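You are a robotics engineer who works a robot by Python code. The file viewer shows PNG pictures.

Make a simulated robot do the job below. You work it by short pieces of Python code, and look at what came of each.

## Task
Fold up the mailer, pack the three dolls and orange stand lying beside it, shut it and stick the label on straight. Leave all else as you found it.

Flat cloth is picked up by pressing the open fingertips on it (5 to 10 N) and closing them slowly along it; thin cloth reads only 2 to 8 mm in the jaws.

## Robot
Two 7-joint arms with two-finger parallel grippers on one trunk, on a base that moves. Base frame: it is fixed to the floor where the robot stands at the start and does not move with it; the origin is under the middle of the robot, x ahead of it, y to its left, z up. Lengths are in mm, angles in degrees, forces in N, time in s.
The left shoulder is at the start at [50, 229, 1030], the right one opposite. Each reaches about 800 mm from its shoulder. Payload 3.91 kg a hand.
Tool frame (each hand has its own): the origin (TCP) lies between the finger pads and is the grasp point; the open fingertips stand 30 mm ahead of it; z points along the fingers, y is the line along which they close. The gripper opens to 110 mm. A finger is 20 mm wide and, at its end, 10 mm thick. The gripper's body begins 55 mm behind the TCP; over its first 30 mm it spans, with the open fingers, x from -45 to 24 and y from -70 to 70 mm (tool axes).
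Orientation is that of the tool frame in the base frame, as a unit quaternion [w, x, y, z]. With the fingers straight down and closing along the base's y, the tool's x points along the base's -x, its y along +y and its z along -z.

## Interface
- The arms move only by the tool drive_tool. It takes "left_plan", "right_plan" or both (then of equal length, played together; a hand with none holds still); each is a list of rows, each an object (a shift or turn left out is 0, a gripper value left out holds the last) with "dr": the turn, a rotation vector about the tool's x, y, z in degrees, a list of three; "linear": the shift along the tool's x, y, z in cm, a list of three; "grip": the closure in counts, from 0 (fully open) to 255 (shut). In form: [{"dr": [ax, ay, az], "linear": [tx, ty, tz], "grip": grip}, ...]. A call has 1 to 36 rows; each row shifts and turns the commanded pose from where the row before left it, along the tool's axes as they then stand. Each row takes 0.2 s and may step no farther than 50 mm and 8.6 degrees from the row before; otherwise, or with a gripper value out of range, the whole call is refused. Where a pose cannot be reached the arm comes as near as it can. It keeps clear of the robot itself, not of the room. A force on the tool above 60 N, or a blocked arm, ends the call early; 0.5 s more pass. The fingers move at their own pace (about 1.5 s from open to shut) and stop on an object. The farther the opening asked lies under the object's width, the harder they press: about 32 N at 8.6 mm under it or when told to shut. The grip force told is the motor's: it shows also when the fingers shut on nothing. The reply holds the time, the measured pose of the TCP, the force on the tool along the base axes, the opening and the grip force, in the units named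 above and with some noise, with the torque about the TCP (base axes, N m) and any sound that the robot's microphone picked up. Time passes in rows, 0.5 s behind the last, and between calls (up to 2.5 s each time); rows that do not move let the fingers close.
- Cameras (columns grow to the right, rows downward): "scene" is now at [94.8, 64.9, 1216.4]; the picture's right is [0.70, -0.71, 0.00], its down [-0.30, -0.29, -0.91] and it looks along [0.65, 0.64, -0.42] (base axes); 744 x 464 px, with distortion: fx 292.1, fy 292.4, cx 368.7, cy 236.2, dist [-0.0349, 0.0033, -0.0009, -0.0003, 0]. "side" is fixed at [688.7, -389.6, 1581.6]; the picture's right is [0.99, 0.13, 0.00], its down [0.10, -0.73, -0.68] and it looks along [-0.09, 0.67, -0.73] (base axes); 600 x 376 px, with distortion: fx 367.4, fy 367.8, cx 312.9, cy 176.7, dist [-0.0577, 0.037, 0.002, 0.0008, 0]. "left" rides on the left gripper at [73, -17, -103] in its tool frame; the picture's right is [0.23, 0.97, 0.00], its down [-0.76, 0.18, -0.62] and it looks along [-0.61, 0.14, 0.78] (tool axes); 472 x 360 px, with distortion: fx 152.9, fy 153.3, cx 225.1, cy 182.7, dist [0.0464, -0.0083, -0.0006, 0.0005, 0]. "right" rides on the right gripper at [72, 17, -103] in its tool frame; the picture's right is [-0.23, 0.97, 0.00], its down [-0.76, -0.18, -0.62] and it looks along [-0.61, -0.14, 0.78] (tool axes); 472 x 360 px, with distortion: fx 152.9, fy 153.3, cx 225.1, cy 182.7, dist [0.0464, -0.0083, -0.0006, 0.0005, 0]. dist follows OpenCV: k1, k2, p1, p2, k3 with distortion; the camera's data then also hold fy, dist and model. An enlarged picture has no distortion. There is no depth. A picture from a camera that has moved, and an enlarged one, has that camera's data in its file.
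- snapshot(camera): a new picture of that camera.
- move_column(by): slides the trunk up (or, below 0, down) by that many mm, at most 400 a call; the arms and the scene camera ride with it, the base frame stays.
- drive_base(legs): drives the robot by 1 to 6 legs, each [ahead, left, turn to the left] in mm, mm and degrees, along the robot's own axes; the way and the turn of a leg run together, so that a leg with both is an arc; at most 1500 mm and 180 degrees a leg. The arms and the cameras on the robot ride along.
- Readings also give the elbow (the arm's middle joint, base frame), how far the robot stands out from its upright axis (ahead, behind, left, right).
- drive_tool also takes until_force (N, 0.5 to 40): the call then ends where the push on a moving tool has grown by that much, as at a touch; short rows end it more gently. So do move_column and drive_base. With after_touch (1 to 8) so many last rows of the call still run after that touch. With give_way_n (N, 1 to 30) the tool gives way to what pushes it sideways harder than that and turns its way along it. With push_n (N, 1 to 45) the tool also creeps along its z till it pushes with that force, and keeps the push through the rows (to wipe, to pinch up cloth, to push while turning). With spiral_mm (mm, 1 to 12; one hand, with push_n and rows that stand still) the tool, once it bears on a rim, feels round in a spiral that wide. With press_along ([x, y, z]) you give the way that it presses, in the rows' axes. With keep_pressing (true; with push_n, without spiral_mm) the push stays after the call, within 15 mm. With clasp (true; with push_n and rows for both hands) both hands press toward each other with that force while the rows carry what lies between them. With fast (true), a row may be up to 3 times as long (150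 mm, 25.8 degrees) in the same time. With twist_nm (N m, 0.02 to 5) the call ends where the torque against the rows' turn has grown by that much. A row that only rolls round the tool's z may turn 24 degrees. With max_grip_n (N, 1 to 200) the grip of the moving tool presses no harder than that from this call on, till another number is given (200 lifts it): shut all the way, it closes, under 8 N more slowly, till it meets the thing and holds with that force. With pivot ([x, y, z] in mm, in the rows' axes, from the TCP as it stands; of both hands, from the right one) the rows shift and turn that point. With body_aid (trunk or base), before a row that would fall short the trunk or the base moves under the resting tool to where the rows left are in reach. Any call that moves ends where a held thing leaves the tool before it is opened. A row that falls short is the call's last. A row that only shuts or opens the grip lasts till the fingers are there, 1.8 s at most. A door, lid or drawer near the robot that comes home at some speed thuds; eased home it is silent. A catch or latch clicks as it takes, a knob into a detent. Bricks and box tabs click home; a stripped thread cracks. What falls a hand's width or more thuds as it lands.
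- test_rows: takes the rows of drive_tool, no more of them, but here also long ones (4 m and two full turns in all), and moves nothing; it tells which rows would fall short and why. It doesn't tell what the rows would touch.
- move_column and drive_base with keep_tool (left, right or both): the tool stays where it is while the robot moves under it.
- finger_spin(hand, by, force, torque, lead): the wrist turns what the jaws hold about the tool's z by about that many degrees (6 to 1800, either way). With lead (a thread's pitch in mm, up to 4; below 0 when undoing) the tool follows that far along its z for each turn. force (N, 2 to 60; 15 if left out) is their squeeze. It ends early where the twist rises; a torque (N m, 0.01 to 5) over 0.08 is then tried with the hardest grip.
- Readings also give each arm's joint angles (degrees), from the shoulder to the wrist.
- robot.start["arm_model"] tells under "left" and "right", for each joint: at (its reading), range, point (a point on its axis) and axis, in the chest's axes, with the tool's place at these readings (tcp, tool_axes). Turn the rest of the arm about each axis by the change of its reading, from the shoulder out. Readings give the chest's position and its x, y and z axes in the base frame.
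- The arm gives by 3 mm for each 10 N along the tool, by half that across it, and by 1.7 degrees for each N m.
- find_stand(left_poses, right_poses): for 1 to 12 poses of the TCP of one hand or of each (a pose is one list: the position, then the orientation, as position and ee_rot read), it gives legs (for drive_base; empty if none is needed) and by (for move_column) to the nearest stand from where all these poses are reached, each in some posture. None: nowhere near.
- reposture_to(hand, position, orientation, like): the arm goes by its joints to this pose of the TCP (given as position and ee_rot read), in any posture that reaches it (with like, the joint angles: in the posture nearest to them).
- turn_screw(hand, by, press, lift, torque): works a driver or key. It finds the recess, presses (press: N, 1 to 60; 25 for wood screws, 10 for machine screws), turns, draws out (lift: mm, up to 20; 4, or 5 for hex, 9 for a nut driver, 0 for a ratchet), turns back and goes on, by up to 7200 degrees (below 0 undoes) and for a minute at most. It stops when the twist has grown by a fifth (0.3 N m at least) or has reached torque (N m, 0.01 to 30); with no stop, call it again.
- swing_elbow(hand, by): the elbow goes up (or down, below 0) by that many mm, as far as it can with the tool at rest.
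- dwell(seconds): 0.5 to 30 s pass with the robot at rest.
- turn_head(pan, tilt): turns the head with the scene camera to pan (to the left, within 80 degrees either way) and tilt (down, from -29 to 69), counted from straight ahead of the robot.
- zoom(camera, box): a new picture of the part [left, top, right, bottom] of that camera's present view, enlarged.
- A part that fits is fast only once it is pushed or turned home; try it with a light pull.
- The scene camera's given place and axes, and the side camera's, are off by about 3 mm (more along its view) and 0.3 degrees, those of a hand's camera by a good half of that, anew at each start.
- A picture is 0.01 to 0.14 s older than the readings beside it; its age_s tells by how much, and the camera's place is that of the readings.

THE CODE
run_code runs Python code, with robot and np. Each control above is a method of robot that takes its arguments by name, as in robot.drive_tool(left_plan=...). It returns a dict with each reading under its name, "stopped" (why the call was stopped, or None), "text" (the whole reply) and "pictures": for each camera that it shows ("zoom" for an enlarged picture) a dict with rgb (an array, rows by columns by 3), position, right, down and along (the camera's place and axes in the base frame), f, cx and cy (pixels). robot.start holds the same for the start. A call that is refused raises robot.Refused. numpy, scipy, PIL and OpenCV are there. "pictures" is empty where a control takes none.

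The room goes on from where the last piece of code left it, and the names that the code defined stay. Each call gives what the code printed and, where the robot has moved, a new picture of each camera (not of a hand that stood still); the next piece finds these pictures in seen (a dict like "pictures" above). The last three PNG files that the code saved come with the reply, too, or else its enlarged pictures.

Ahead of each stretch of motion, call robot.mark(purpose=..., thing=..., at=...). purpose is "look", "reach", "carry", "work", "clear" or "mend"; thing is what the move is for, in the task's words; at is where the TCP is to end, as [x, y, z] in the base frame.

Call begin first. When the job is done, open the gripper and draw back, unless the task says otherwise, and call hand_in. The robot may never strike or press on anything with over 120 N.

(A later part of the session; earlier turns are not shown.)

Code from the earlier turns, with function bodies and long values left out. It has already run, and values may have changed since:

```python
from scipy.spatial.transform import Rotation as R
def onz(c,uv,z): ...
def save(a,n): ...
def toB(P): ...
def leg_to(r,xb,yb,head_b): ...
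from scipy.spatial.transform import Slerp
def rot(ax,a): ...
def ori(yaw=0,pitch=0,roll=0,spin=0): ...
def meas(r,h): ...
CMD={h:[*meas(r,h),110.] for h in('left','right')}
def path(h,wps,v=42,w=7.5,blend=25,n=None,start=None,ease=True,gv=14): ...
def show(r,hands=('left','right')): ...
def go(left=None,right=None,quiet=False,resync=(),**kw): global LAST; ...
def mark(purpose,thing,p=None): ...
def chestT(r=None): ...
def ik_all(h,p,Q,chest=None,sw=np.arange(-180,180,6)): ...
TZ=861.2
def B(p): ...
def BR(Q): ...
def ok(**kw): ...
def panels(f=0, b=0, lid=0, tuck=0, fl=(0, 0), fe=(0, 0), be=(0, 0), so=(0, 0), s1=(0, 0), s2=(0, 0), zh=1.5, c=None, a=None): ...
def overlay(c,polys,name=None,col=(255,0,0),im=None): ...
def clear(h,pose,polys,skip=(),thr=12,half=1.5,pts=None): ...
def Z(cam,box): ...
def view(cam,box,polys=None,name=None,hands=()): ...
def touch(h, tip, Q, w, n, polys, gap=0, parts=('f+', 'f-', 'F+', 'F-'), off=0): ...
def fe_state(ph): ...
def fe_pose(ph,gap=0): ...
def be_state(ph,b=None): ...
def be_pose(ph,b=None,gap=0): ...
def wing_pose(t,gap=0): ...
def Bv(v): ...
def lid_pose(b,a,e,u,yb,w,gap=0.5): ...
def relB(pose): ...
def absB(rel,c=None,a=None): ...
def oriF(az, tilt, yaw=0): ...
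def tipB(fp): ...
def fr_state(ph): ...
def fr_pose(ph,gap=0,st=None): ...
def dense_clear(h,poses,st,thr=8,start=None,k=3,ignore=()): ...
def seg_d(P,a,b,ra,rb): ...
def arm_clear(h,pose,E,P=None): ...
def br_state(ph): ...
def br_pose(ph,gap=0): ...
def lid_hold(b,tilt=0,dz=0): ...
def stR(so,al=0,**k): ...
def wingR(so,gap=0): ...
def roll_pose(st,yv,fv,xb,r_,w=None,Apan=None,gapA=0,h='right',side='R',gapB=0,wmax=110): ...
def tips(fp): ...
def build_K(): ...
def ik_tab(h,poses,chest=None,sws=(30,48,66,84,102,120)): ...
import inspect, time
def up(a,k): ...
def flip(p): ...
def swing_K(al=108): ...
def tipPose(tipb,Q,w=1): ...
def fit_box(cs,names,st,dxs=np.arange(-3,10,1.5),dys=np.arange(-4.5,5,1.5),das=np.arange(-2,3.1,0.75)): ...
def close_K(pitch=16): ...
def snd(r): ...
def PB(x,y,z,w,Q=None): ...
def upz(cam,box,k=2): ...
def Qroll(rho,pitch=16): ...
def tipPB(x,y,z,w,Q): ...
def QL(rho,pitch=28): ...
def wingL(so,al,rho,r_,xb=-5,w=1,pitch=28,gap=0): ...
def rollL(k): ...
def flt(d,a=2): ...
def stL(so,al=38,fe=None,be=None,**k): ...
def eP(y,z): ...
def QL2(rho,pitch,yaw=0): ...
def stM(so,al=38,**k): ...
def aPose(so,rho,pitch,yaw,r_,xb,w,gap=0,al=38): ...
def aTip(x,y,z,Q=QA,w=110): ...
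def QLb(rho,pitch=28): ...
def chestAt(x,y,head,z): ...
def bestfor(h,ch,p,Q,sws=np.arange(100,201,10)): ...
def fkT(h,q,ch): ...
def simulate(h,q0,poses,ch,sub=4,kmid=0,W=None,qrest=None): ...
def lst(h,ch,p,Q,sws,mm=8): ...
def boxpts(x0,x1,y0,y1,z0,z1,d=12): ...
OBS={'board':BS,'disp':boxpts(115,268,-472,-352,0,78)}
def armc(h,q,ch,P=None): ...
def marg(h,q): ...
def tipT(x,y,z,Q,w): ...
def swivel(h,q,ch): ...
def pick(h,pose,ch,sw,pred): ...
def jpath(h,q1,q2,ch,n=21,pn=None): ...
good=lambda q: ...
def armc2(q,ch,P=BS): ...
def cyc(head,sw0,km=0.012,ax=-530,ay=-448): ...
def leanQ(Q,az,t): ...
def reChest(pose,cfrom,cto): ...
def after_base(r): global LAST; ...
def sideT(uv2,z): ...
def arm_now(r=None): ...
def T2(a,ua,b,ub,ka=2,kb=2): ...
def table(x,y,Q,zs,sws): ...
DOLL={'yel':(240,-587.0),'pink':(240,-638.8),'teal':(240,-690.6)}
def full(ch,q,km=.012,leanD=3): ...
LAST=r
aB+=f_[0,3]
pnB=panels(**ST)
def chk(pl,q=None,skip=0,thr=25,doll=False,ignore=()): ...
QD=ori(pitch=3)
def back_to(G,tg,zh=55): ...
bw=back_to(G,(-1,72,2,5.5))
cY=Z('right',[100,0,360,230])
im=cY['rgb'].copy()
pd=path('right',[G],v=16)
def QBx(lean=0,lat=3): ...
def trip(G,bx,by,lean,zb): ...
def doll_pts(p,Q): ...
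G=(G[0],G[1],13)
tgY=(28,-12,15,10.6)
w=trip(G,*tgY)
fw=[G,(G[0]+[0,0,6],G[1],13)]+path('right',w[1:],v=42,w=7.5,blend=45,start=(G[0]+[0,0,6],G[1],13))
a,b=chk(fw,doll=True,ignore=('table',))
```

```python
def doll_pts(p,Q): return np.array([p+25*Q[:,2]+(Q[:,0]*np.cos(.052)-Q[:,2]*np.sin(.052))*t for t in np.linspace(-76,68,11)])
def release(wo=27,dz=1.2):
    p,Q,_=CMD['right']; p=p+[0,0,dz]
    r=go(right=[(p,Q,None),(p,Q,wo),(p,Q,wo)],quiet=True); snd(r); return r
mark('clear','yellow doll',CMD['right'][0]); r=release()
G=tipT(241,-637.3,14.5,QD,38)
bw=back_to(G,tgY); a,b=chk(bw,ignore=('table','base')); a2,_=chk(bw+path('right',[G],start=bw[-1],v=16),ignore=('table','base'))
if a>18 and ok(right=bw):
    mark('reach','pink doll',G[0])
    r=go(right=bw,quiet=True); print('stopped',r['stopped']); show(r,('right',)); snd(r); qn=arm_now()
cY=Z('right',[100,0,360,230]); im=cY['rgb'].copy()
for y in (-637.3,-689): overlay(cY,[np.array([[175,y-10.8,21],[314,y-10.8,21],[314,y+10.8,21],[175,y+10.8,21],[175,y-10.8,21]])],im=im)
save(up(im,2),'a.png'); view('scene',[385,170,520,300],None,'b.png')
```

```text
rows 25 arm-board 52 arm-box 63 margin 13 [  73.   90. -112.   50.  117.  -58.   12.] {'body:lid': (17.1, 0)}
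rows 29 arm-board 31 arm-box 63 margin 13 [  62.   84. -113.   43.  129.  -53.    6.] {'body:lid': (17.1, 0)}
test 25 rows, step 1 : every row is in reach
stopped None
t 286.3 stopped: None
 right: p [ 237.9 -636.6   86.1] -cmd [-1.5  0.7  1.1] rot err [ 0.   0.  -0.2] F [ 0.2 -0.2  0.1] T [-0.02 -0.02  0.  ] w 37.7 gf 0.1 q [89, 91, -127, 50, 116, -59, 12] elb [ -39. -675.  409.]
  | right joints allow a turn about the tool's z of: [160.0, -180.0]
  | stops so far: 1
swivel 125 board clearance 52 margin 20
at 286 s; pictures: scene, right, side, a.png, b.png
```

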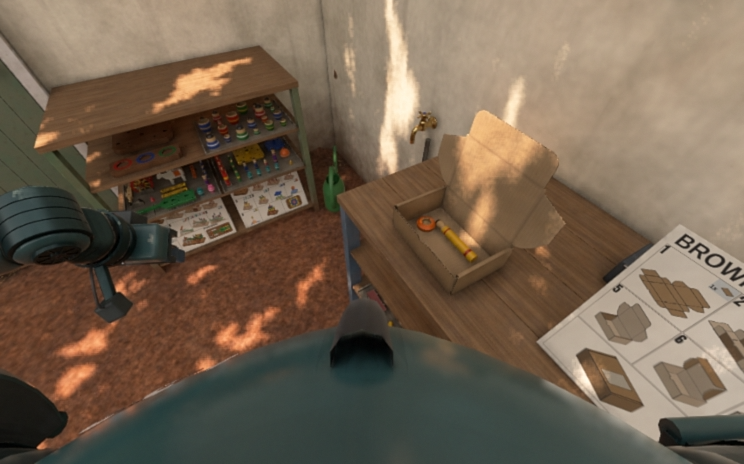

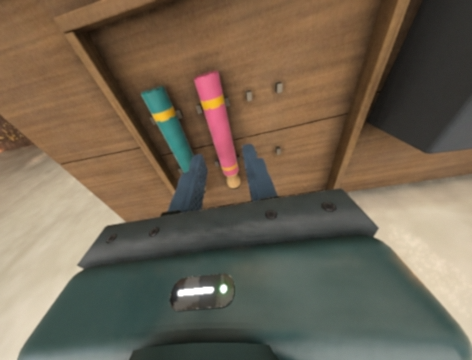

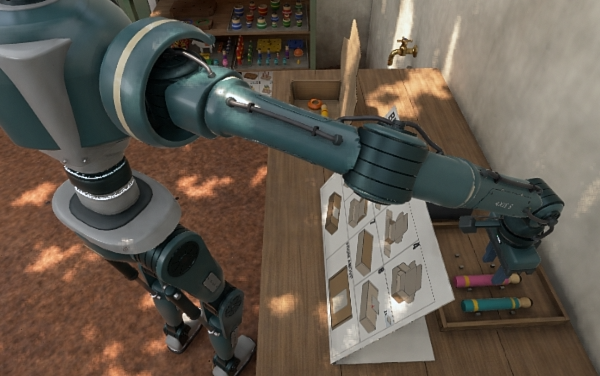

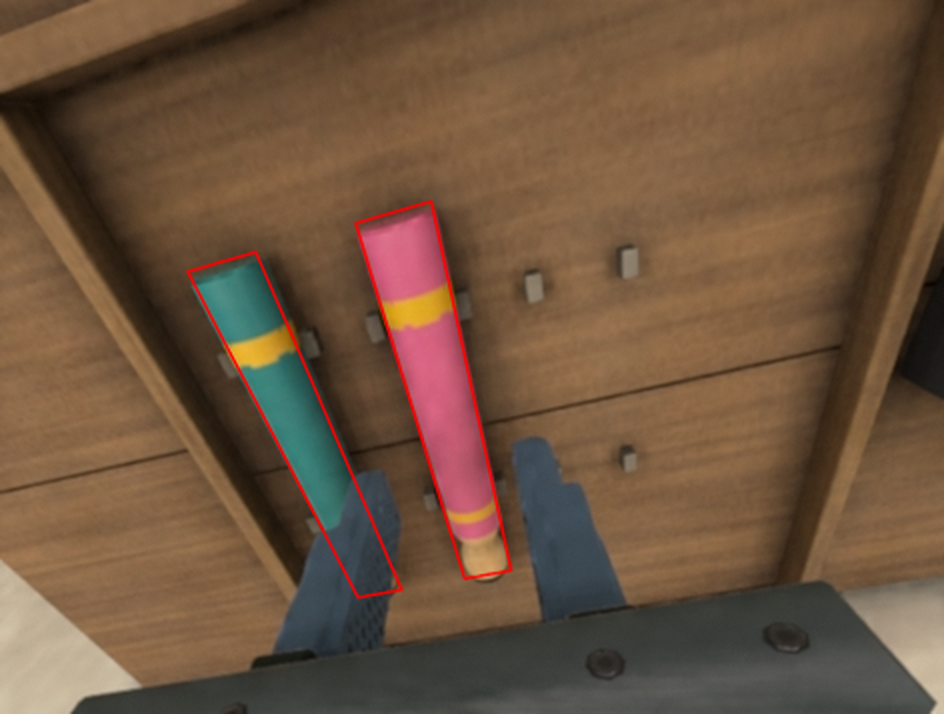

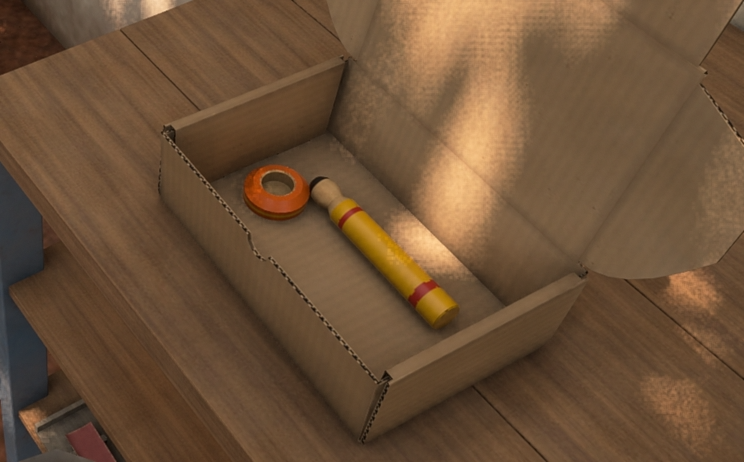

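```python
cb=Z('scene',[385,170,520,300])
def inB(c,uv,z): return relB((toB(onz(c,uv,TZ+z)),np.eye(3),0))[0].round(1)
print('stand',inB(cb,[277,181],19),'yel head',inB(cb,[316,181],14),'foot',inB(cb,[447,316],14))
CMD['right'][0]=meas(LAST,'right')[0].copy()
G=tipT(241,-637.0,14.3,QD,38); pd=path('right',[G],v=16); a,_=chk(pd,ignore=('table',))
if a>18:
    r=go(right=pd+[(G[0],G[1],13)],quiet=True); print('stopped',r['stopped']); show(r,('right',)); arm_now()
    if 18<r['right_gripper_width']<23:
        dep=20.8-(meas(r,'right')[0][2]-30); print('depth',dep)
        G=(G[0],G[1],13); tgP=(-8,-31,3,14.8-dep)
        w=trip(G,*tgP); fw=[(G[0]+[0,0,6],G[1],13)]; fw+=path('right',w[1:],v=42,w=7.5,blend=45,start=fw[0]); a,b=chk(fw,doll=True,ignore=('table',))
        print([relB((q,np.eye(3),0))[0].round() for q in doll_pts(*fw[-1][:2])[[0,-1]]], [tips(p)[0] for p in fw[-6:]])
```

```text
stand [-3.7 73.  19. ] yel head [24.9 62.6 14. ] foot [ 25.9 -76.6  14. ]
rows 4 arm-board 34 arm-box 388 margin 17 [  75.   84. -129.   43.  134.  -52.    5.] {}
stopped None
t 288.5 stopped: None
 right: p [ 239.5 -638.6   43.7] -cmd [ 0.1 -1.6 -0.6] rot err [ 0.   0.  -0.4] F [-0.6  1.2 -0.3] T [-0.02 -0.01  0.  ] w 20.5 gf 25.3 q [74, 84, -128, 43, 133, -52, 5] elb [ -26. -643.  395.]
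  | right joints allow a turn about the tool's z of: [170.0, -170.0]
  | stops so far: 1
swivel 141 board clearance 34 margin 20
depth 7.100000000000069
rows 28 arm-board 36 arm-box 55 margin 17 [ 61.  34. -80.  79.  64. -77.  17.] {'doll:box': (np.float64(-1.6), 25), 'f+:base': (3.6, 27), 'f-:base': (4.6, 27), 'body:front': (14.1, 27), 'body:lid': (24.0, 27)}
[array([-8., 45., 13.]), array([ -8., -99.,  13.])] [[-24, -59, 182], [-32, -41, 148], [-29, -33, 108], [-21, -32, 68], [-16, -31, 28], [-14, -31, 7]]
at 289 s; pictures: scene, right, side, 612_zoom.png
```

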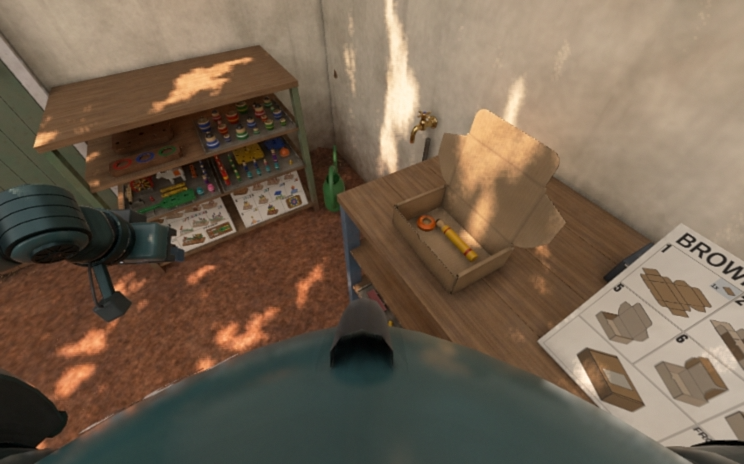

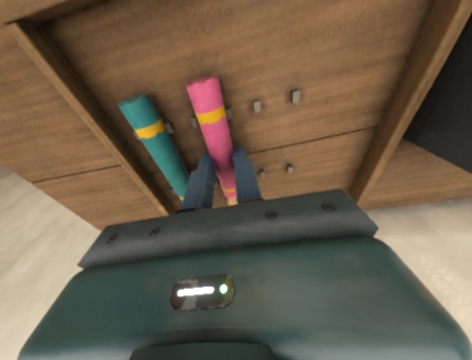

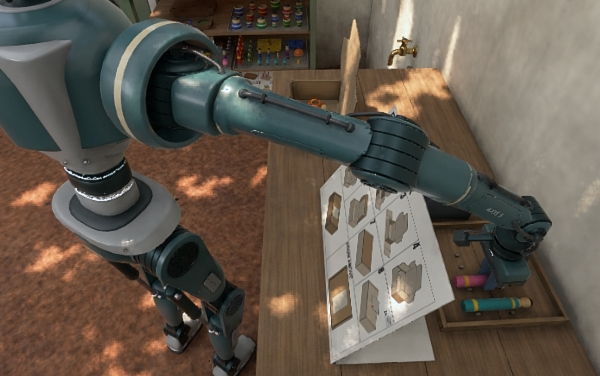

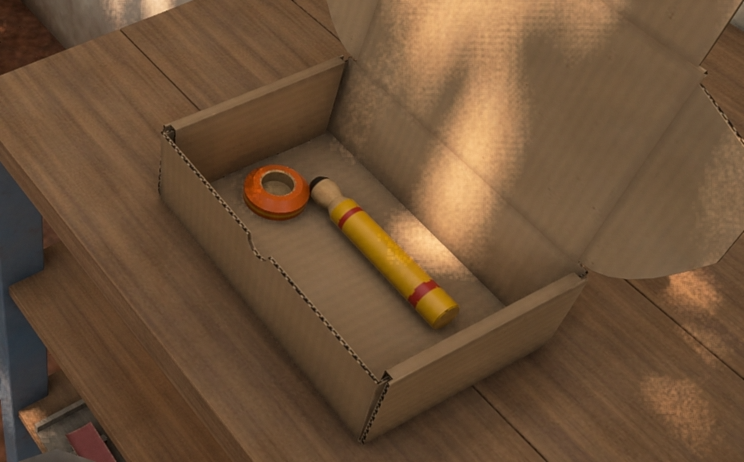

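```python
tgP=(-9,-30,3,14.8-dep); w=trip(G,*tgP)
w[-3]=(w[-3][0]+Bv([0,22,0]),w[-3][1],13); w[-2]=(w[-2][0]+Bv([0,4,0]),w[-2][1],13)
fw=[(G[0]+[0,0,6],G[1],13)]; fw+=path('right',w[1:],v=42,w=7.5,blend=45,start=fw[0]); a,b=chk(fw,doll=True,ignore=('table',))
print([[relB((q,np.eye(3),0))[0].round().astype(int).tolist() for q in doll_pts(*p[:2])[[0,-1]]] for p in fw[-6:]])
if a>18 and ok(right=fw):
    mark('carry','pink doll',fw[-1][0])
    r=go(right=fw,quiet=True); print('stopped',r['stopped']); show(r,('right',)); snd(r)
save(up(Z('right',[60,0,400,250])['rgb'],2),'a.png'); view('scene',[385,170,520,300],None,'b.png')
```

```text
rows 28 arm-board 36 arm-box 55 margin 17 [ 61.  34. -80.  79.  63. -77.  17.] {'doll:box': (np.float64(1.3), 27), 'f+:base': (3.4, 27), 'f-:base': (4.6, 27), 'body:front': (14.2, 27), 'body:lid': (24.9, 27)}
[[[-17, 33, 196], [-20, -110, 182]], [[-27, 54, 159], [-27, -89, 151]], [[-24, 58, 116], [-24, -86, 112]], [[-16, 52, 74], [-16, -92, 73]], [[-10, 48, 33], [-10, -96, 33]], [[-9, 46, 13], [-9, -98, 13]]]
test 28 rows, step 1 : every row is in reach
stopped None
t 294.5 stopped: None
 right: p [ -94.1 -105.7   39.3] -cmd [ 1.2 -1.1  1.7] rot err [ 0.1 -0.  -0.1] F [ 1.4 -0.7  4.9] T [-0.12  0.02 -0.01] w 20.5 gf 25.9 q [66, 35, -88, 79, 68, -73, 19] elb [ -47. -396.  311.]
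  | right joints allow a turn about the tool's z of: [160.0, -190.0]
  | stops so far: 1
at 294 s; pictures: scene, right, side, a.png, b.png
```

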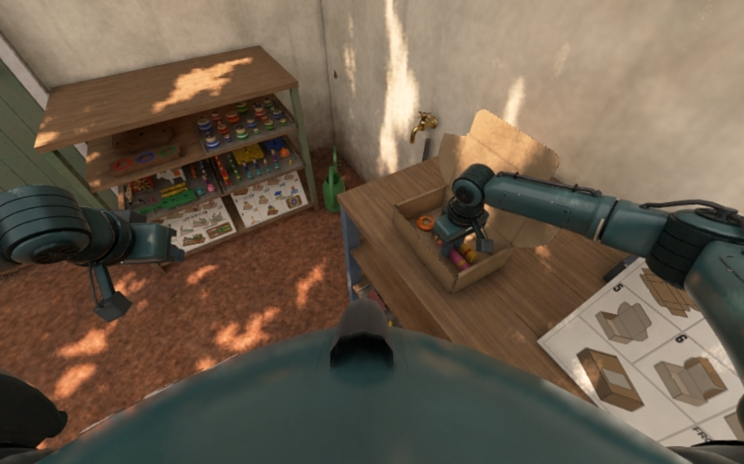

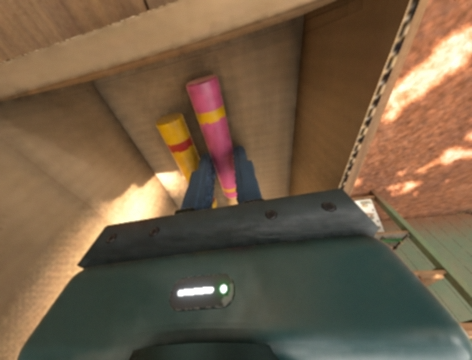

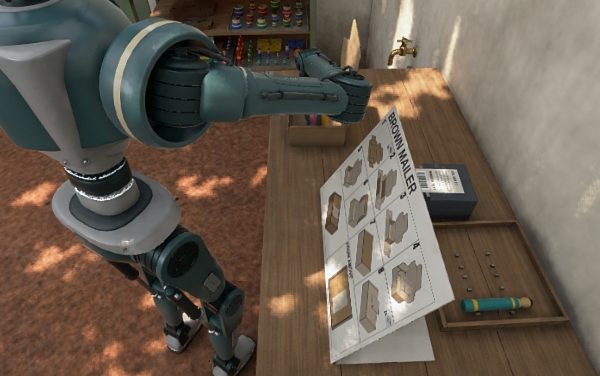

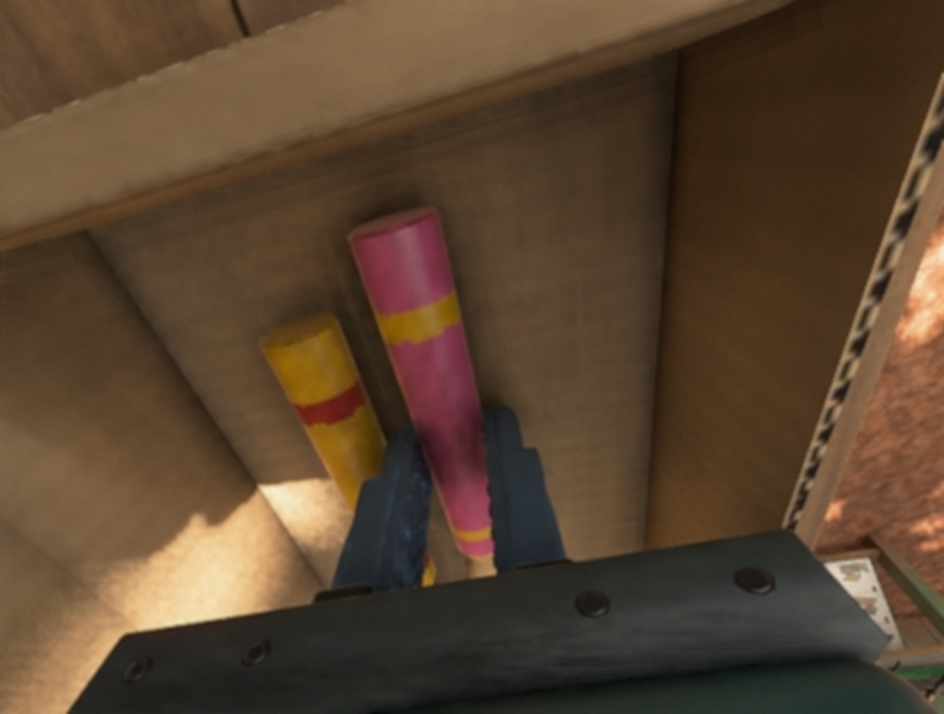

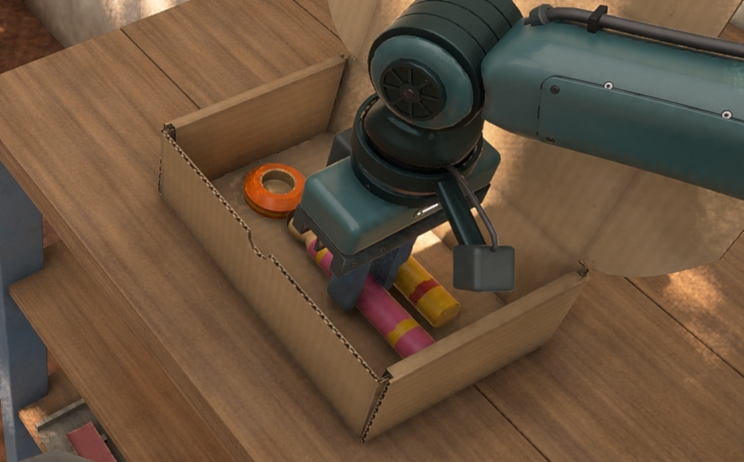

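```python
mark('clear','pink doll',CMD['right'][0]); r=release(26,1.4)
G=tipT(240,-688.5,14.5,QD,31)
bw=back_to(G,tgP); a,b=chk(bw,ignore=('table','base')); a2,_=chk(bw+path('right',[G],start=bw[-1],v=16),ignore=('table','base'))
if a>18 and ok(right=bw):
    mark('reach','teal doll',G[0])
    r=go(right=bw,quiet=True); print('stopped',r['stopped']); show(r,('right',)); snd(r); qn=arm_now()
cY=Z('right',[100,0,360,230]); im=cY['rgb'].copy()
for y in (-688.5,): overlay(cY,[np.array([[175,y-10.8,21],[314,y-10.8,21],[314,y+10.8,21],[175,y+10.8,21],[175,y-10.8,21]])],im=im)
overlay(cY,[np.array([[150,-715,10],[330,-715,10]]),np.array([[150,-715,30],[330,-715,30]])],col=(0,255,0),im=im)
save(up(im,2),'a.png'); view('scene',[385,170,520,300],None,'b.png')
```

```text
rows 26 arm-board 51 arm-box 60 margin 16 [  72.   92. -116.   44.  126.  -58.    1.] {}
rows 30 arm-board 28 arm-box 60 margin 16 [  59.   84. -119.   36.  144.  -54.   -6.] {}
test 26 rows, step 1 : every row is in reach
stopped None
t 301.2 stopped: None
 right: p [ 238.2 -689.6   84.4] -cmd [-0.3 -1.1 -0.6] rot err [-0.3 -0.1 -0.1] F [ 0.6 -0.5 -0.2] T [-0.01  0.01  0.02] w 30.1 gf 0.1 q [82, 92, -126, 43, 126, -58, 1] elb [ -41. -681.  406.]
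  | right joints allow a turn about the tool's z of: [170.0, -170.0]
  | stops so far: 1
swivel 133 board clearance 51 margin 20
at 301 s; pictures: scene, right, side, a.png, b.png
```

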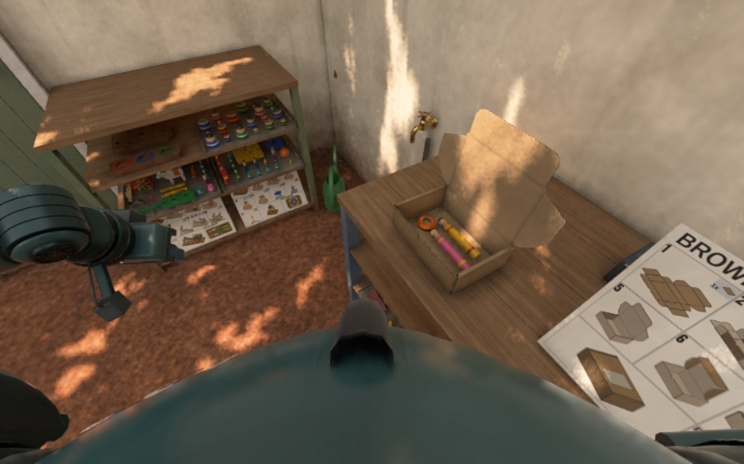

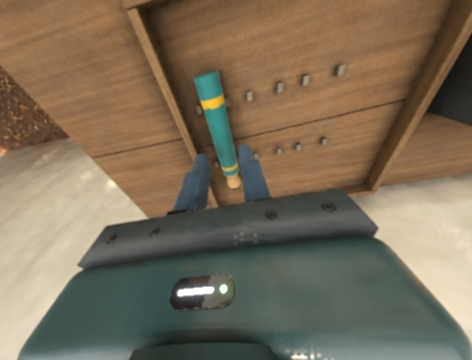

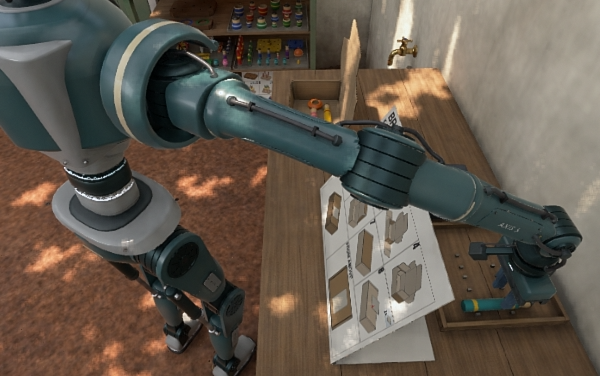

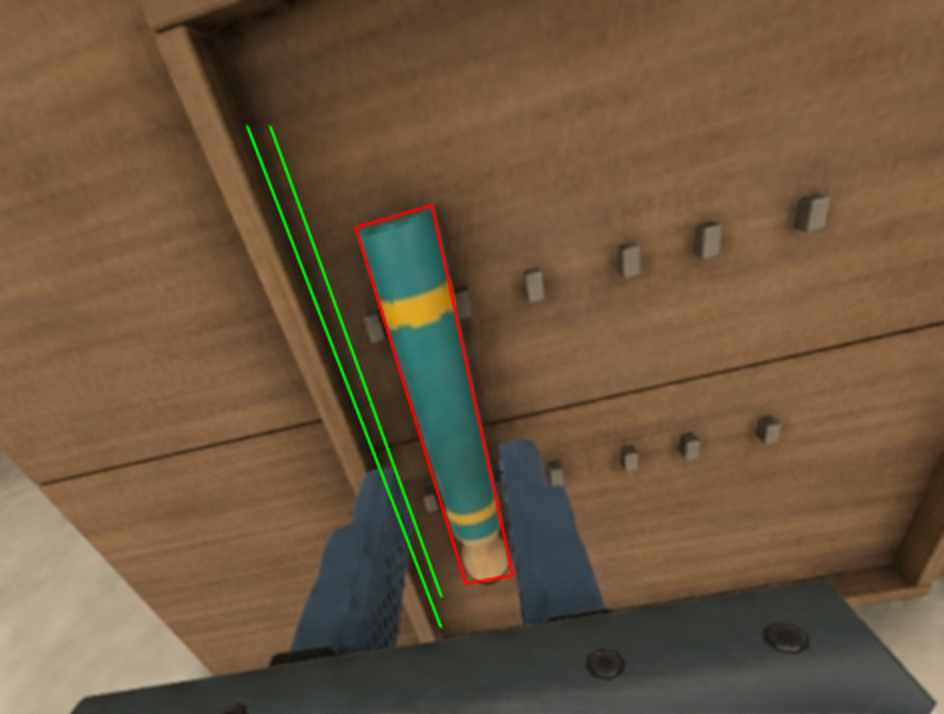

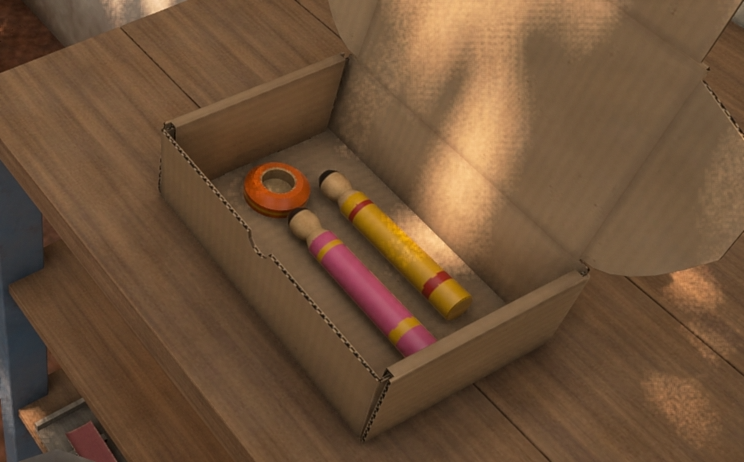

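```python
cb=Z('scene',[385,170,520,300]); print('pink head',inB(cb,[296,213],14),'band',inB(cb,[404,331],14),'yel',inB(cb,[325,177],14),inB(cb,[458,305],14))
CMD['right'][0]=meas(LAST,'right')[0].copy()
G=tipT(241,-688.3,14.5,QD,31); pd=path('right',[G],v=16); a,_=chk(pd,ignore=('table',))
if a>18 and ok(right=pd):
    r=go(right=pd+[(G[0],G[1],13)],quiet=True); print('stopped',r['stopped']); show(r,('right',)); arm_now()
    if 18<r['right_gripper_width']<23:
        dep=20.8-(meas(r,'right')[0][2]-30); print('depth',dep)
        G=(G[0],G[1],13); tgT=(-44,-12,-3,15.6-dep); w=trip(G,*tgT)
        w[-3]=(w[-3][0]+Bv([20,12,0]),w[-3][1],13)
        fw=[(G[0]+[0,0,6],G[1],13)]; fw+=path('right',w[1:],v=42,w=7.5,blend=45,start=fw[0]); a,b=chk(fw,doll=True,ignore=('table',))
        print([[relB((q,np.eye(3),0))[0].round().astype(int).tolist() for q in doll_pts(*p[:2])[[0,-1]]] for p in fw[-5:]])
        print(clear('right',(fw[-1][0],fw[-1][1],26),pnB,thr=15))
```

```text
pink head [-8.8 42.9 14. ] band [ -8.8 -73.2  14. ] yel [31.1 61.  14. ] [ 36.4 -74.3  14. ]
rows 4 arm-board 30 arm-box 389 margin 15 [  65.   83. -130.   35.  149.  -53.   -8.] {}
test 4 rows, step 1 : every row is in reach
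stopped None
t 303.0 stopped: None
 right: p [ 241.5 -688.3   43.2] -cmd [ 2.1  0.  -1.3] rot err [-0.1  0.1 -0.1] F [-0.2 -1.4  0.1] T [-0.05  0.08  0.06] w 19.9 gf 25.2 q [67, 82, -133, 34, 151, -54, -8] elb [ -25. -644.  381.]
  | right joints allow a turn about the tool's z of: [180.0, -160.0]
  | stops so far: 1
swivel 154 board clearance 30 margin 13
depth 7.600000000000069
rows 29 arm-board 34 arm-box 58 margin 16 [ 59.  30. -75.  75.  66. -78.  15.] {'f+:front': (14.3, 28), 'doll:box': (np.float64(18.9), 27), 'f-:base': (3.9, 28), 'F+:front': (12.7, 28), 'f+:base': (5.0, 28), 'body:front': (20.1, 28)}
[[[-36, 62, 161], [-36, -82, 153]], [[-41, 69, 119], [-41, -75, 115]], [[-41, 66, 76], [-41, -78, 75]], [[-43, 64, 34], [-43, -80, 34]], [[-44, 64, 13], [-44, -80, 13]]]
{'f+:base': 5.4, 'f-:base': 3.4, 'f+:front': 7.9, 'F+:front': 6.2, 'f+:table': 8.2, 'f-:table': 6.3}
at 303 s; pictures: scene, right, side, 626_zoom.png
```

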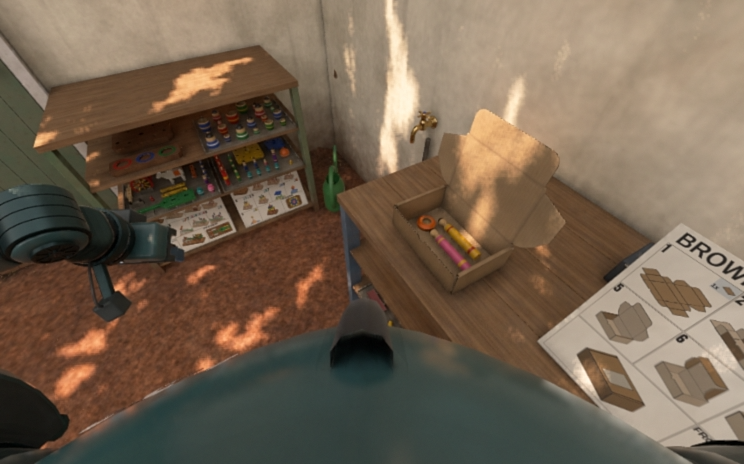

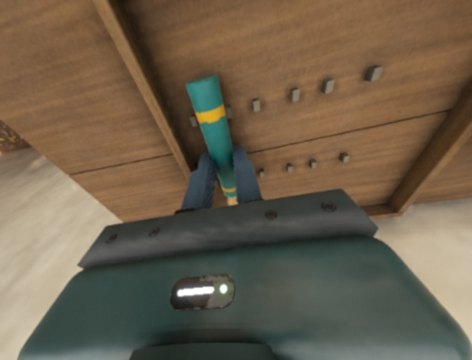

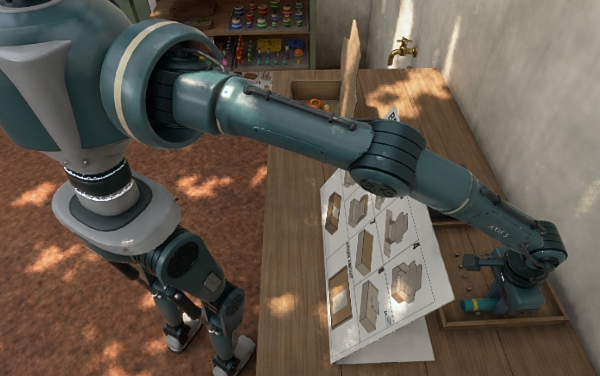

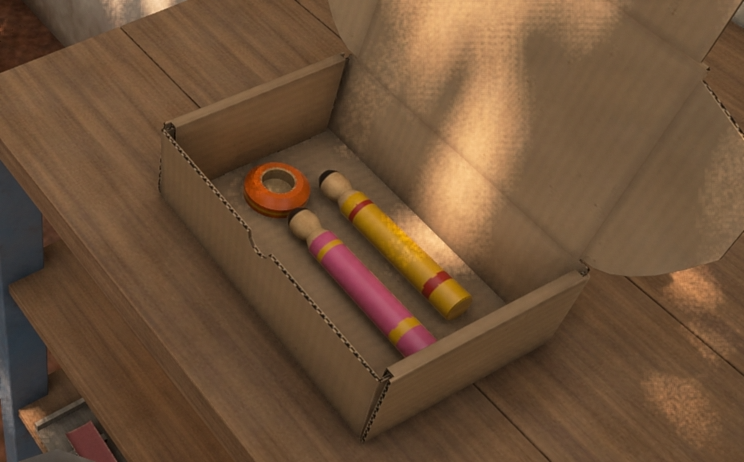

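```python
if a>18 and ok(right=fw):
    mark('carry','teal doll',fw[-1][0])
    r=go(right=fw,quiet=True); print('stopped',r['stopped']); show(r,('right',)); snd(r)
    if not r['stopped'] and r['right_gripper_width']>18:
        mark('clear','teal doll',CMD['right'][0]); r=release(25.5,0.8); show(r,('right',))
save(up(Z('right',[60,0,400,250])['rgb'],2),'a.png'); view('scene',[385,170,520,300],None,'b.png')
```

```text
test 29 rows, step 1 : every row is in reach
stopped None
t 309.2 stopped: None
 right: p [-127.3  -85.3   39.4] -cmd [-0.9  0.1  1.5] rot err [-0.2  0.  -0. ] F [-0.2 -0.5  2.2] T [-0.03  0.01 -0.02] w 19.9 gf 25.0 q [62, 30, -80, 76, 70, -76, 16] elb [ -64. -388.  289.]
  | right joints allow a turn about the tool's z of: [160.0, -190.0]
  | stops so far: 1
t 310.1 stopped: None
 right: p [-127.5  -85.2   39.4] -cmd [-1.1  0.2  0.7] rot err [-0.1  0.1 -0.1] F [-0.6 -0.4 -0.1] T [-0.   -0.01 -0.02] w 25.4 gf 0.0 q [62, 30, -80, 76, 70, -76, 16] elb [ -64. -388.  289.]
  | left_mean force: [-0.34, 0.08, 0.14]
  | right_mean force: [-0.17, -0.07, 0.12]
  | right joints allow a turn about the tool's z of: [160.0, -190.0]
  | stops so far: 1
at 310 s; pictures: scene, right, side, a.png, b.png
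```

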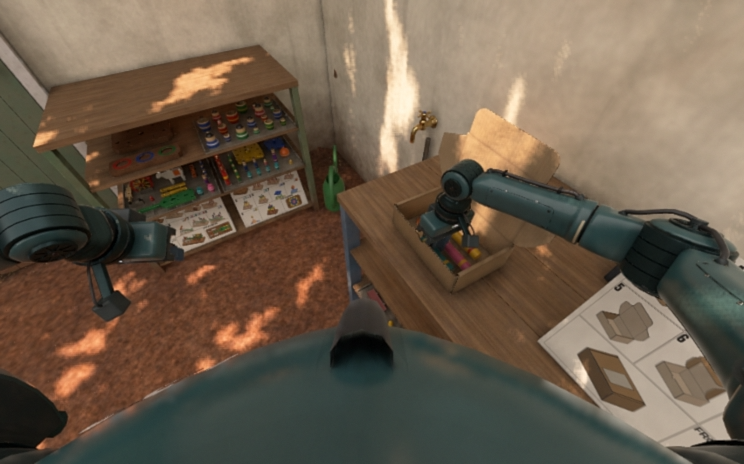

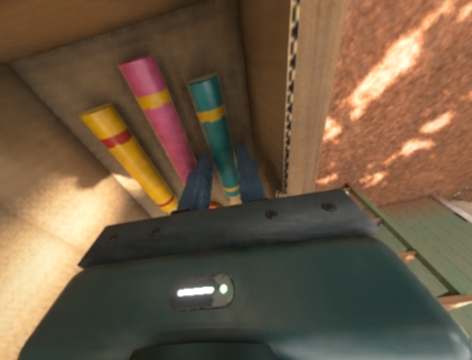

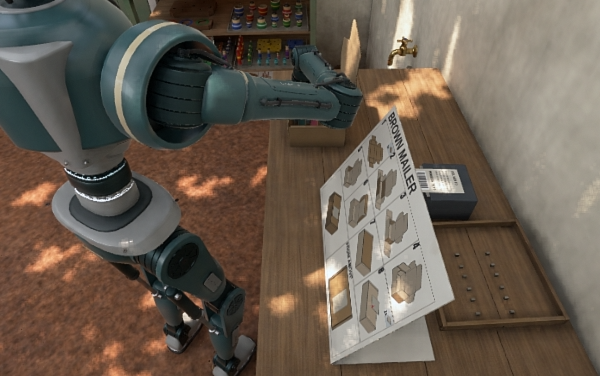

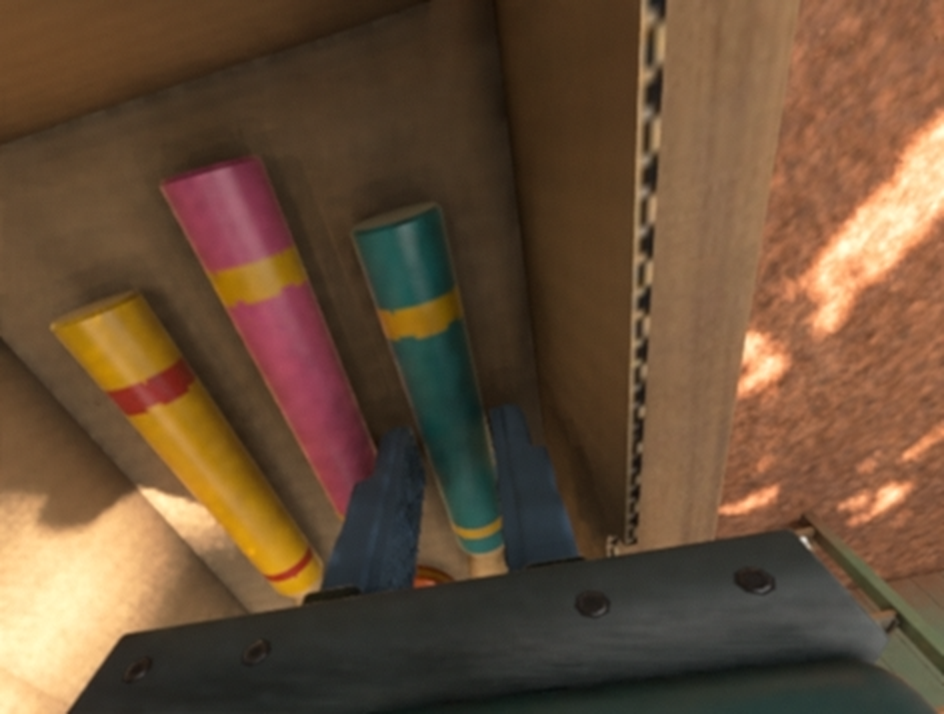

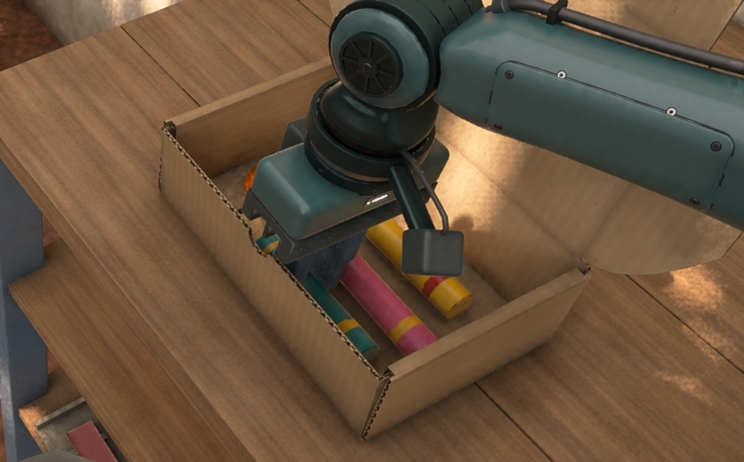

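```python
src=inspect.getsource(panels).replace("[(0,-102.3),(48,-102.3),(61,-97),(66.5,-84),(66.5,84),(61,97),(48,102.3),(0,102.3)]","[(0,-102.3),(44,-102.3),(57,-97),(62.5,-84),(62.5,84),(57,97),(44,102.3),(0,102.3)]")
exec(src,globals()); panels_src=src
ST=dict(f=86,b=86,lid=-1,tuck=0,fl=(10,0),fe=(90,90),be=(90,90),so=(90,90),s1=(89,88),s2=(92,93))
def QH(h,yaw=35,pitch=20):
    s=1 if h=='left' else -1; y_,p_=np.radians([yaw,pitch])
    f=np.array([np.cos(y_)*np.cos(p_),-s*np.sin(y_)*np.cos(p_),-np.sin(p_)]); x=np.array([np.sin(y_),s*np.cos(y_),0])
    return BR(np.array([x,np.cross(f,x),f]).T)
def lidF(st):   # hinge, radial axis and inward normal of the lid, in T
    P=panels(**st)['lid']; o=(P[0]+P[3])/2; u=P[1]-P[0]; u/=np.linalg.norm(u); yv=Bv([0,1,0]); return o,u,np.cross(u,yv),yv
def flapPose(h,st,u_=108,r_=32,yaw=35,pitch=20,gap=0):
    s=1 if h=='left' else -1; Q=QH(h,yaw,pitch); o,u,n,yv=lidF(st); ph=np.radians(st['fl'][0 if s>0 else 1])
    c=o+u*u_+yv*s*107.2; d=yv*s*np.cos(ph)+n*np.sin(ph); no=yv*s*np.sin(ph)-n*np.cos(ph)
    f=Q[:,2]; fh=f-u*(f@u); fh/=np.linalg.norm(fh); a=np.arccos(np.clip(-(fh@d),-1,1)); edge=(fh@no)>0
    if edge: corner=c+d*61.5+fh*(61.5-r_); nn=Q[:,0]
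    else: corner=c+d*r_; nn=no
    return touch(h,corner+Q[:,0]*10,Q,1,nn,[panels(**st)['flL' if s>0 else 'flR']],gap=gap)
print(lidF(ST)[2].round(2))
chC=chestAt(-565,-75,-2.3,419.5)
for ph,lid,b in((0,-1,86),(20,-1,86),(40,0,86),(60,1,86),(80,2,86),(97,4,86),(97,30,88),(97,63,90)):
    st=dict(ST,fl=(max(ph,10),ph),lid=lid,b=b,tuck=65)
    s='ph%d lid%d '%(ph,lid)
    for h in('left','right'):
        p=flapPose(h,st); o,d=ik_all(h,p[0],p[1],chC,sw=np.array([40,60])); k=[k for k in o if k['q'][5]<0 or len(o)<3]
        s+='\n    %s tip %s d%.0f %s %s'%(h,tips(p)[0],d,[(k['s'],k['q'].round().astype(int).tolist()) for k in o if k['s']==40],{k:v for k,v in clear(h,p,panels(**st),thr=14,pts=OBS).items() if not k.endswith(('flL','flR')) or k[0] not in 'fF'})
    print(s)
```

```text
[-1.    0.04  0.09]
ph0 lid-1 
    left tip [111, 162, 180] d414 [(np.int64(40), [18, 33, -16, 102, -122, 40, 70]), (np.int64(40), [18, 33, -16, 102, 58, -40, -110])] {}
    right tip [122, -163, 179] d419 [(np.int64(40), [22, 31, -24, 101, -130, 39, 78]), (np.int64(40), [22, 31, -24, 101, 50, -39, -102])] {}
ph20 lid-1 
    left tip [101, 159, 181] d404 [(np.int64(40), [16, 34, -16, 105, -123, 41, 71]), (np.int64(40), [16, 34, -16, 105, 57, -41, -109])] {}
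    right tip [101, -159, 180] d399 [(np.int64(40), [19, 32, -23, 106, -133, 40, 81]), (np.int64(40), [19, 32, -23, 106, 47, -40, -99])] {}
ph40 lid0 
    left tip [81, 148, 183] d383 [(np.int64(40), [13, 34, -15, 110, -127, 41, 76]), (np.int64(40), [13, 34, -15, 110, 53, -41, -104])] {}
    right tip [80, -148, 182] d379 [(np.int64(40), [16, 32, -23, 111, -138, 40, 86]), (np.int64(40), [16, 32, -23, 111, 42, -40, -94])] {}
ph60 lid1 
    left tip [66, 133, 183] d367 [(np.int64(40), [11, 34, -17, 114, -132, 41, 80]), (np.int64(40), [11, 34, -17, 114, 48, -41, -100])] {}
    right tip [65, -133, 182] d365 [(np.int64(40), [15, 32, -25, 114, -143, 41, 91]), (np.int64(40), [15, 32, -25, 114, 37, -41, -89])] {}
ph80 lid2 
    left tip [59, 124, 183] d361 [(np.int64(40), [11, 34, -18, 115, -135, 41, 83]), (np.int64(40), [11, 34, -18, 115, 45, -41, -97])] {}
    right tip [59, -124, 182] d360 [(np.int64(40), [15, 32, -26, 115, -146, 41, 94]), (np.int64(40), [15, 32, -26, 115, 34, -41, -86])] {}
ph97 lid4 
    left tip [55, 115, 182] d356 [(np.int64(40), [10, 33, -19, 116, -138, 41, 85]), (np.int64(40), [10, 33, -19, 116, 42, -41, -95])] {}
    right tip [54, -115, 181] d356 [(np.int64(40), [15, 32, -28, 116, -148, 41, 96]), (np.int64(40), [15, 32, -28, 116, 32, -41, -84])] {}
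ph97 lid30 
    left tip [5, 115, 154] d329 [(np.int64(40), [-2, 34, -16, 122, -141, 37, 84]), (np.int64(40), [-2, 34, -16, 122, 39, -37, -96])] {}
    right tip [5, -116, 153] d328 [(np.int64(40), [4, 34, -27, 123, -155, 37, 98]), (np.int64(40), [4, 34, -27, 123, 25, -37, -82])] {}
ph97 lid63 
    left tip [-29, 115, 94] d343 [(np.int64(40), [-12, 32, -16, 119, -139, 27, 75]), (np.int64(40), [-12, 32, -16, 119, 41, -27, -105])] {'f-:feL': 12.0, 'f-:soL': 10.6, 'f-:spL': 10.5, 'f-:inL': 10.5}
    right tip [-29, -116, 94] d342 [(np.int64(40), [-6, 34, -28, 120, -161, 26, 98]), (np.int64(40), [-6, 34, -28, 120, 19, -26, -82])] {'f+:feR': 12.0, 'f+:soR': 10.6, 'f+:spR': 10.3, 'f+:inR': 10.3}
at 310 s; pictures: none, as the robot has not moved
```

```python
ch=chestT(); CMD['right'][0]=meas(LAST,'right')[0].copy()
preR=tipT(-130,-150,250,QH('right',22,40),1)
pre0=reChest(preR,chC,ch); print(pre0[0].round(),pre0[1].round(2))
p0,Q0_,w0=CMD['right']
pl=[(p0+[0,0,10],Q0_,w0),(p0+[0,0,36],Q0_,w0)]; pl+=path('right',[(p0+[-3,0,95],Q0_,w0),pre0],v=42,w=8,blend=25,start=pl[-1],ease=False)
a,b=chk(pl,ignore=('table','base'))
# sweep of the hands during the drive
lg=leg_to(LAST,-565,-75,-2.3); print(lg)
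qs=simulate('right',LAST['right_joint angles'],pl,ch,sub=2,kmid=.012); qe=qs[-1]
cp,cR=ch; h0=np.arctan2(cR[1,0],cR[0,0]); pos=cp[:2].copy(); worst={}; amin=1e9; xs=[]
for s in np.linspace(0,1,21):
    t=np.radians(lg[2])*s; V=np.array([[np.sin(t),-(1-np.cos(t))],[1-np.cos(t),np.sin(t)]])/np.radians(lg[2])
    d=np.array([[np.cos(h0),-np.sin(h0)],[np.sin(h0),np.cos(h0)]])@V@np.array(lg[:2]); c_=chestAt(pos[0]+d[0],pos[1]+d[1],np.degrees(h0+t),cp[2]); xs.append(c_[0][0].round())
    amin=min(amin,armc2(qe,c_))
    for h,P in(('right',pre0),('left',tuple(CMD['left']))):
        for k,v in clear(h,reChest(P,ch,c_),pnB,thr=60,pts=OBS).items(): worst[h+k]=min(v,worst.get(h+k,99))
print(amin,worst,xs)
```

```text
[-259. -126.  268.] [[ 0.99 -0.1   0.12]
 [-0.16 -0.63  0.76]
 [ 0.   -0.77 -0.64]]
rows 16 arm-board 65 arm-box 62 margin 6 [ 77.  42. -84. 138.  34. -81. -15.] {'f+:front': (7.9, 0), 'F+:front': (6.1, 0)}
[157.8, 361.5, -61.3]
78.83015448579769 {} [np.float64(-530.0), np.float64(-541.0), np.float64(-551.0), np.float64(-560.0), np.float64(-569.0), np.float64(-576.0), np.float64(-582.0), np.float64(-587.0), np.float64(-592.0), np.float64(-595.0), np.float64(-597.0), np.float64(-598.0), np.float64(-598.0), np.float64(-597.0), np.float64(-595.0), np.float64(-592.0), np.float64(-588.0), np.float64(-582.0), np.float64(-576.0), np.float64(-569.0), np.float64(-561.0)]
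at 310 s; pictures: none, as the robot has not moved
```

```python
preR=tipT(-105,-170,235,QH('right',22,40),1); pre0=reChest(preR,chC,ch)
pl=[(p0+[0,0,10],Q0_,w0),(p0+[0,0,36],Q0_,w0)]; pl+=path('right',[(p0+[-3,0,95],Q0_,w0),pre0],v=42,w=8,blend=25,start=pl[-1],ease=False)
a,b=chk(pl,ignore=('table','base'))
if ok(right=pl):
    mark('clear','teal doll',pre0[0])
    r=go(right=pl,quiet=True); print('stopped',r['stopped']); show(r,('right',)); snd(r)
    if not r['stopped']:
        view('scene',[385,170,520,300],None,'b.png')
        mark('reach','mailer: lid',preR[0])
        r=robot.drive_base(legs=[leg_to(LAST,-567,-75,-2.3)]); after_base(r)
view('scene',[250,120,470,320],panels(**ST),'a.png')
```

```text
rows 16 arm-board 65 arm-box 62 margin 10 [ 75.  46. -84. 134.  33. -74. -19.] {'f+:front': (7.9, 0), 'F+:front': (6.1, 0)}
test 16 rows, step 1 : every row is in reach
stopped None
t 314.1 stopped: None
 right: p [-228.2 -115.8  253.6] -cmd [ 0.9 -1.9  0.5] rot err [-0.2  0.1 -0.4] F [0.2 1.  0.2] T [ 0.01 -0.   -0.01] w 0.1 gf 23.0 q [79, 47, -90, 134, 32, -71, -17] elb [  -8. -444.  380.]
  | right joints allow a turn about the tool's z of: [260.0, -210.0]
  | stops so far: 1
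stopped None
chest [-561.1  -75.1  421.5] head -2.7
t 317.9 stopped: None
 left: p [-173.8  236.6  200.2] -cmd [0. 0. 0.] rot err [0. 0. 0.] F [ 0.2 -0.   0.1] T [ 0.01 -0.01 -0.01] w 28.4 gf 0.1 q [22, 84, -33, 138, 52, -75, 61] elb [-454.  458.  388.]
 right: p [-125.5 -184.6  252. ] -cmd [0. 0. 0.] rot err [0. 0. 0.] F [-0.2  0.1 -0.6] T [0.03 0.01 0.01] w 0.1 gf 22.2 q [79, 47, -90, 134, 32, -71, -17] elb [-310. -527.  380.]
  | stops so far: 1
at 318 s; pictures: scene, right, left, side, b.png, a.png
```

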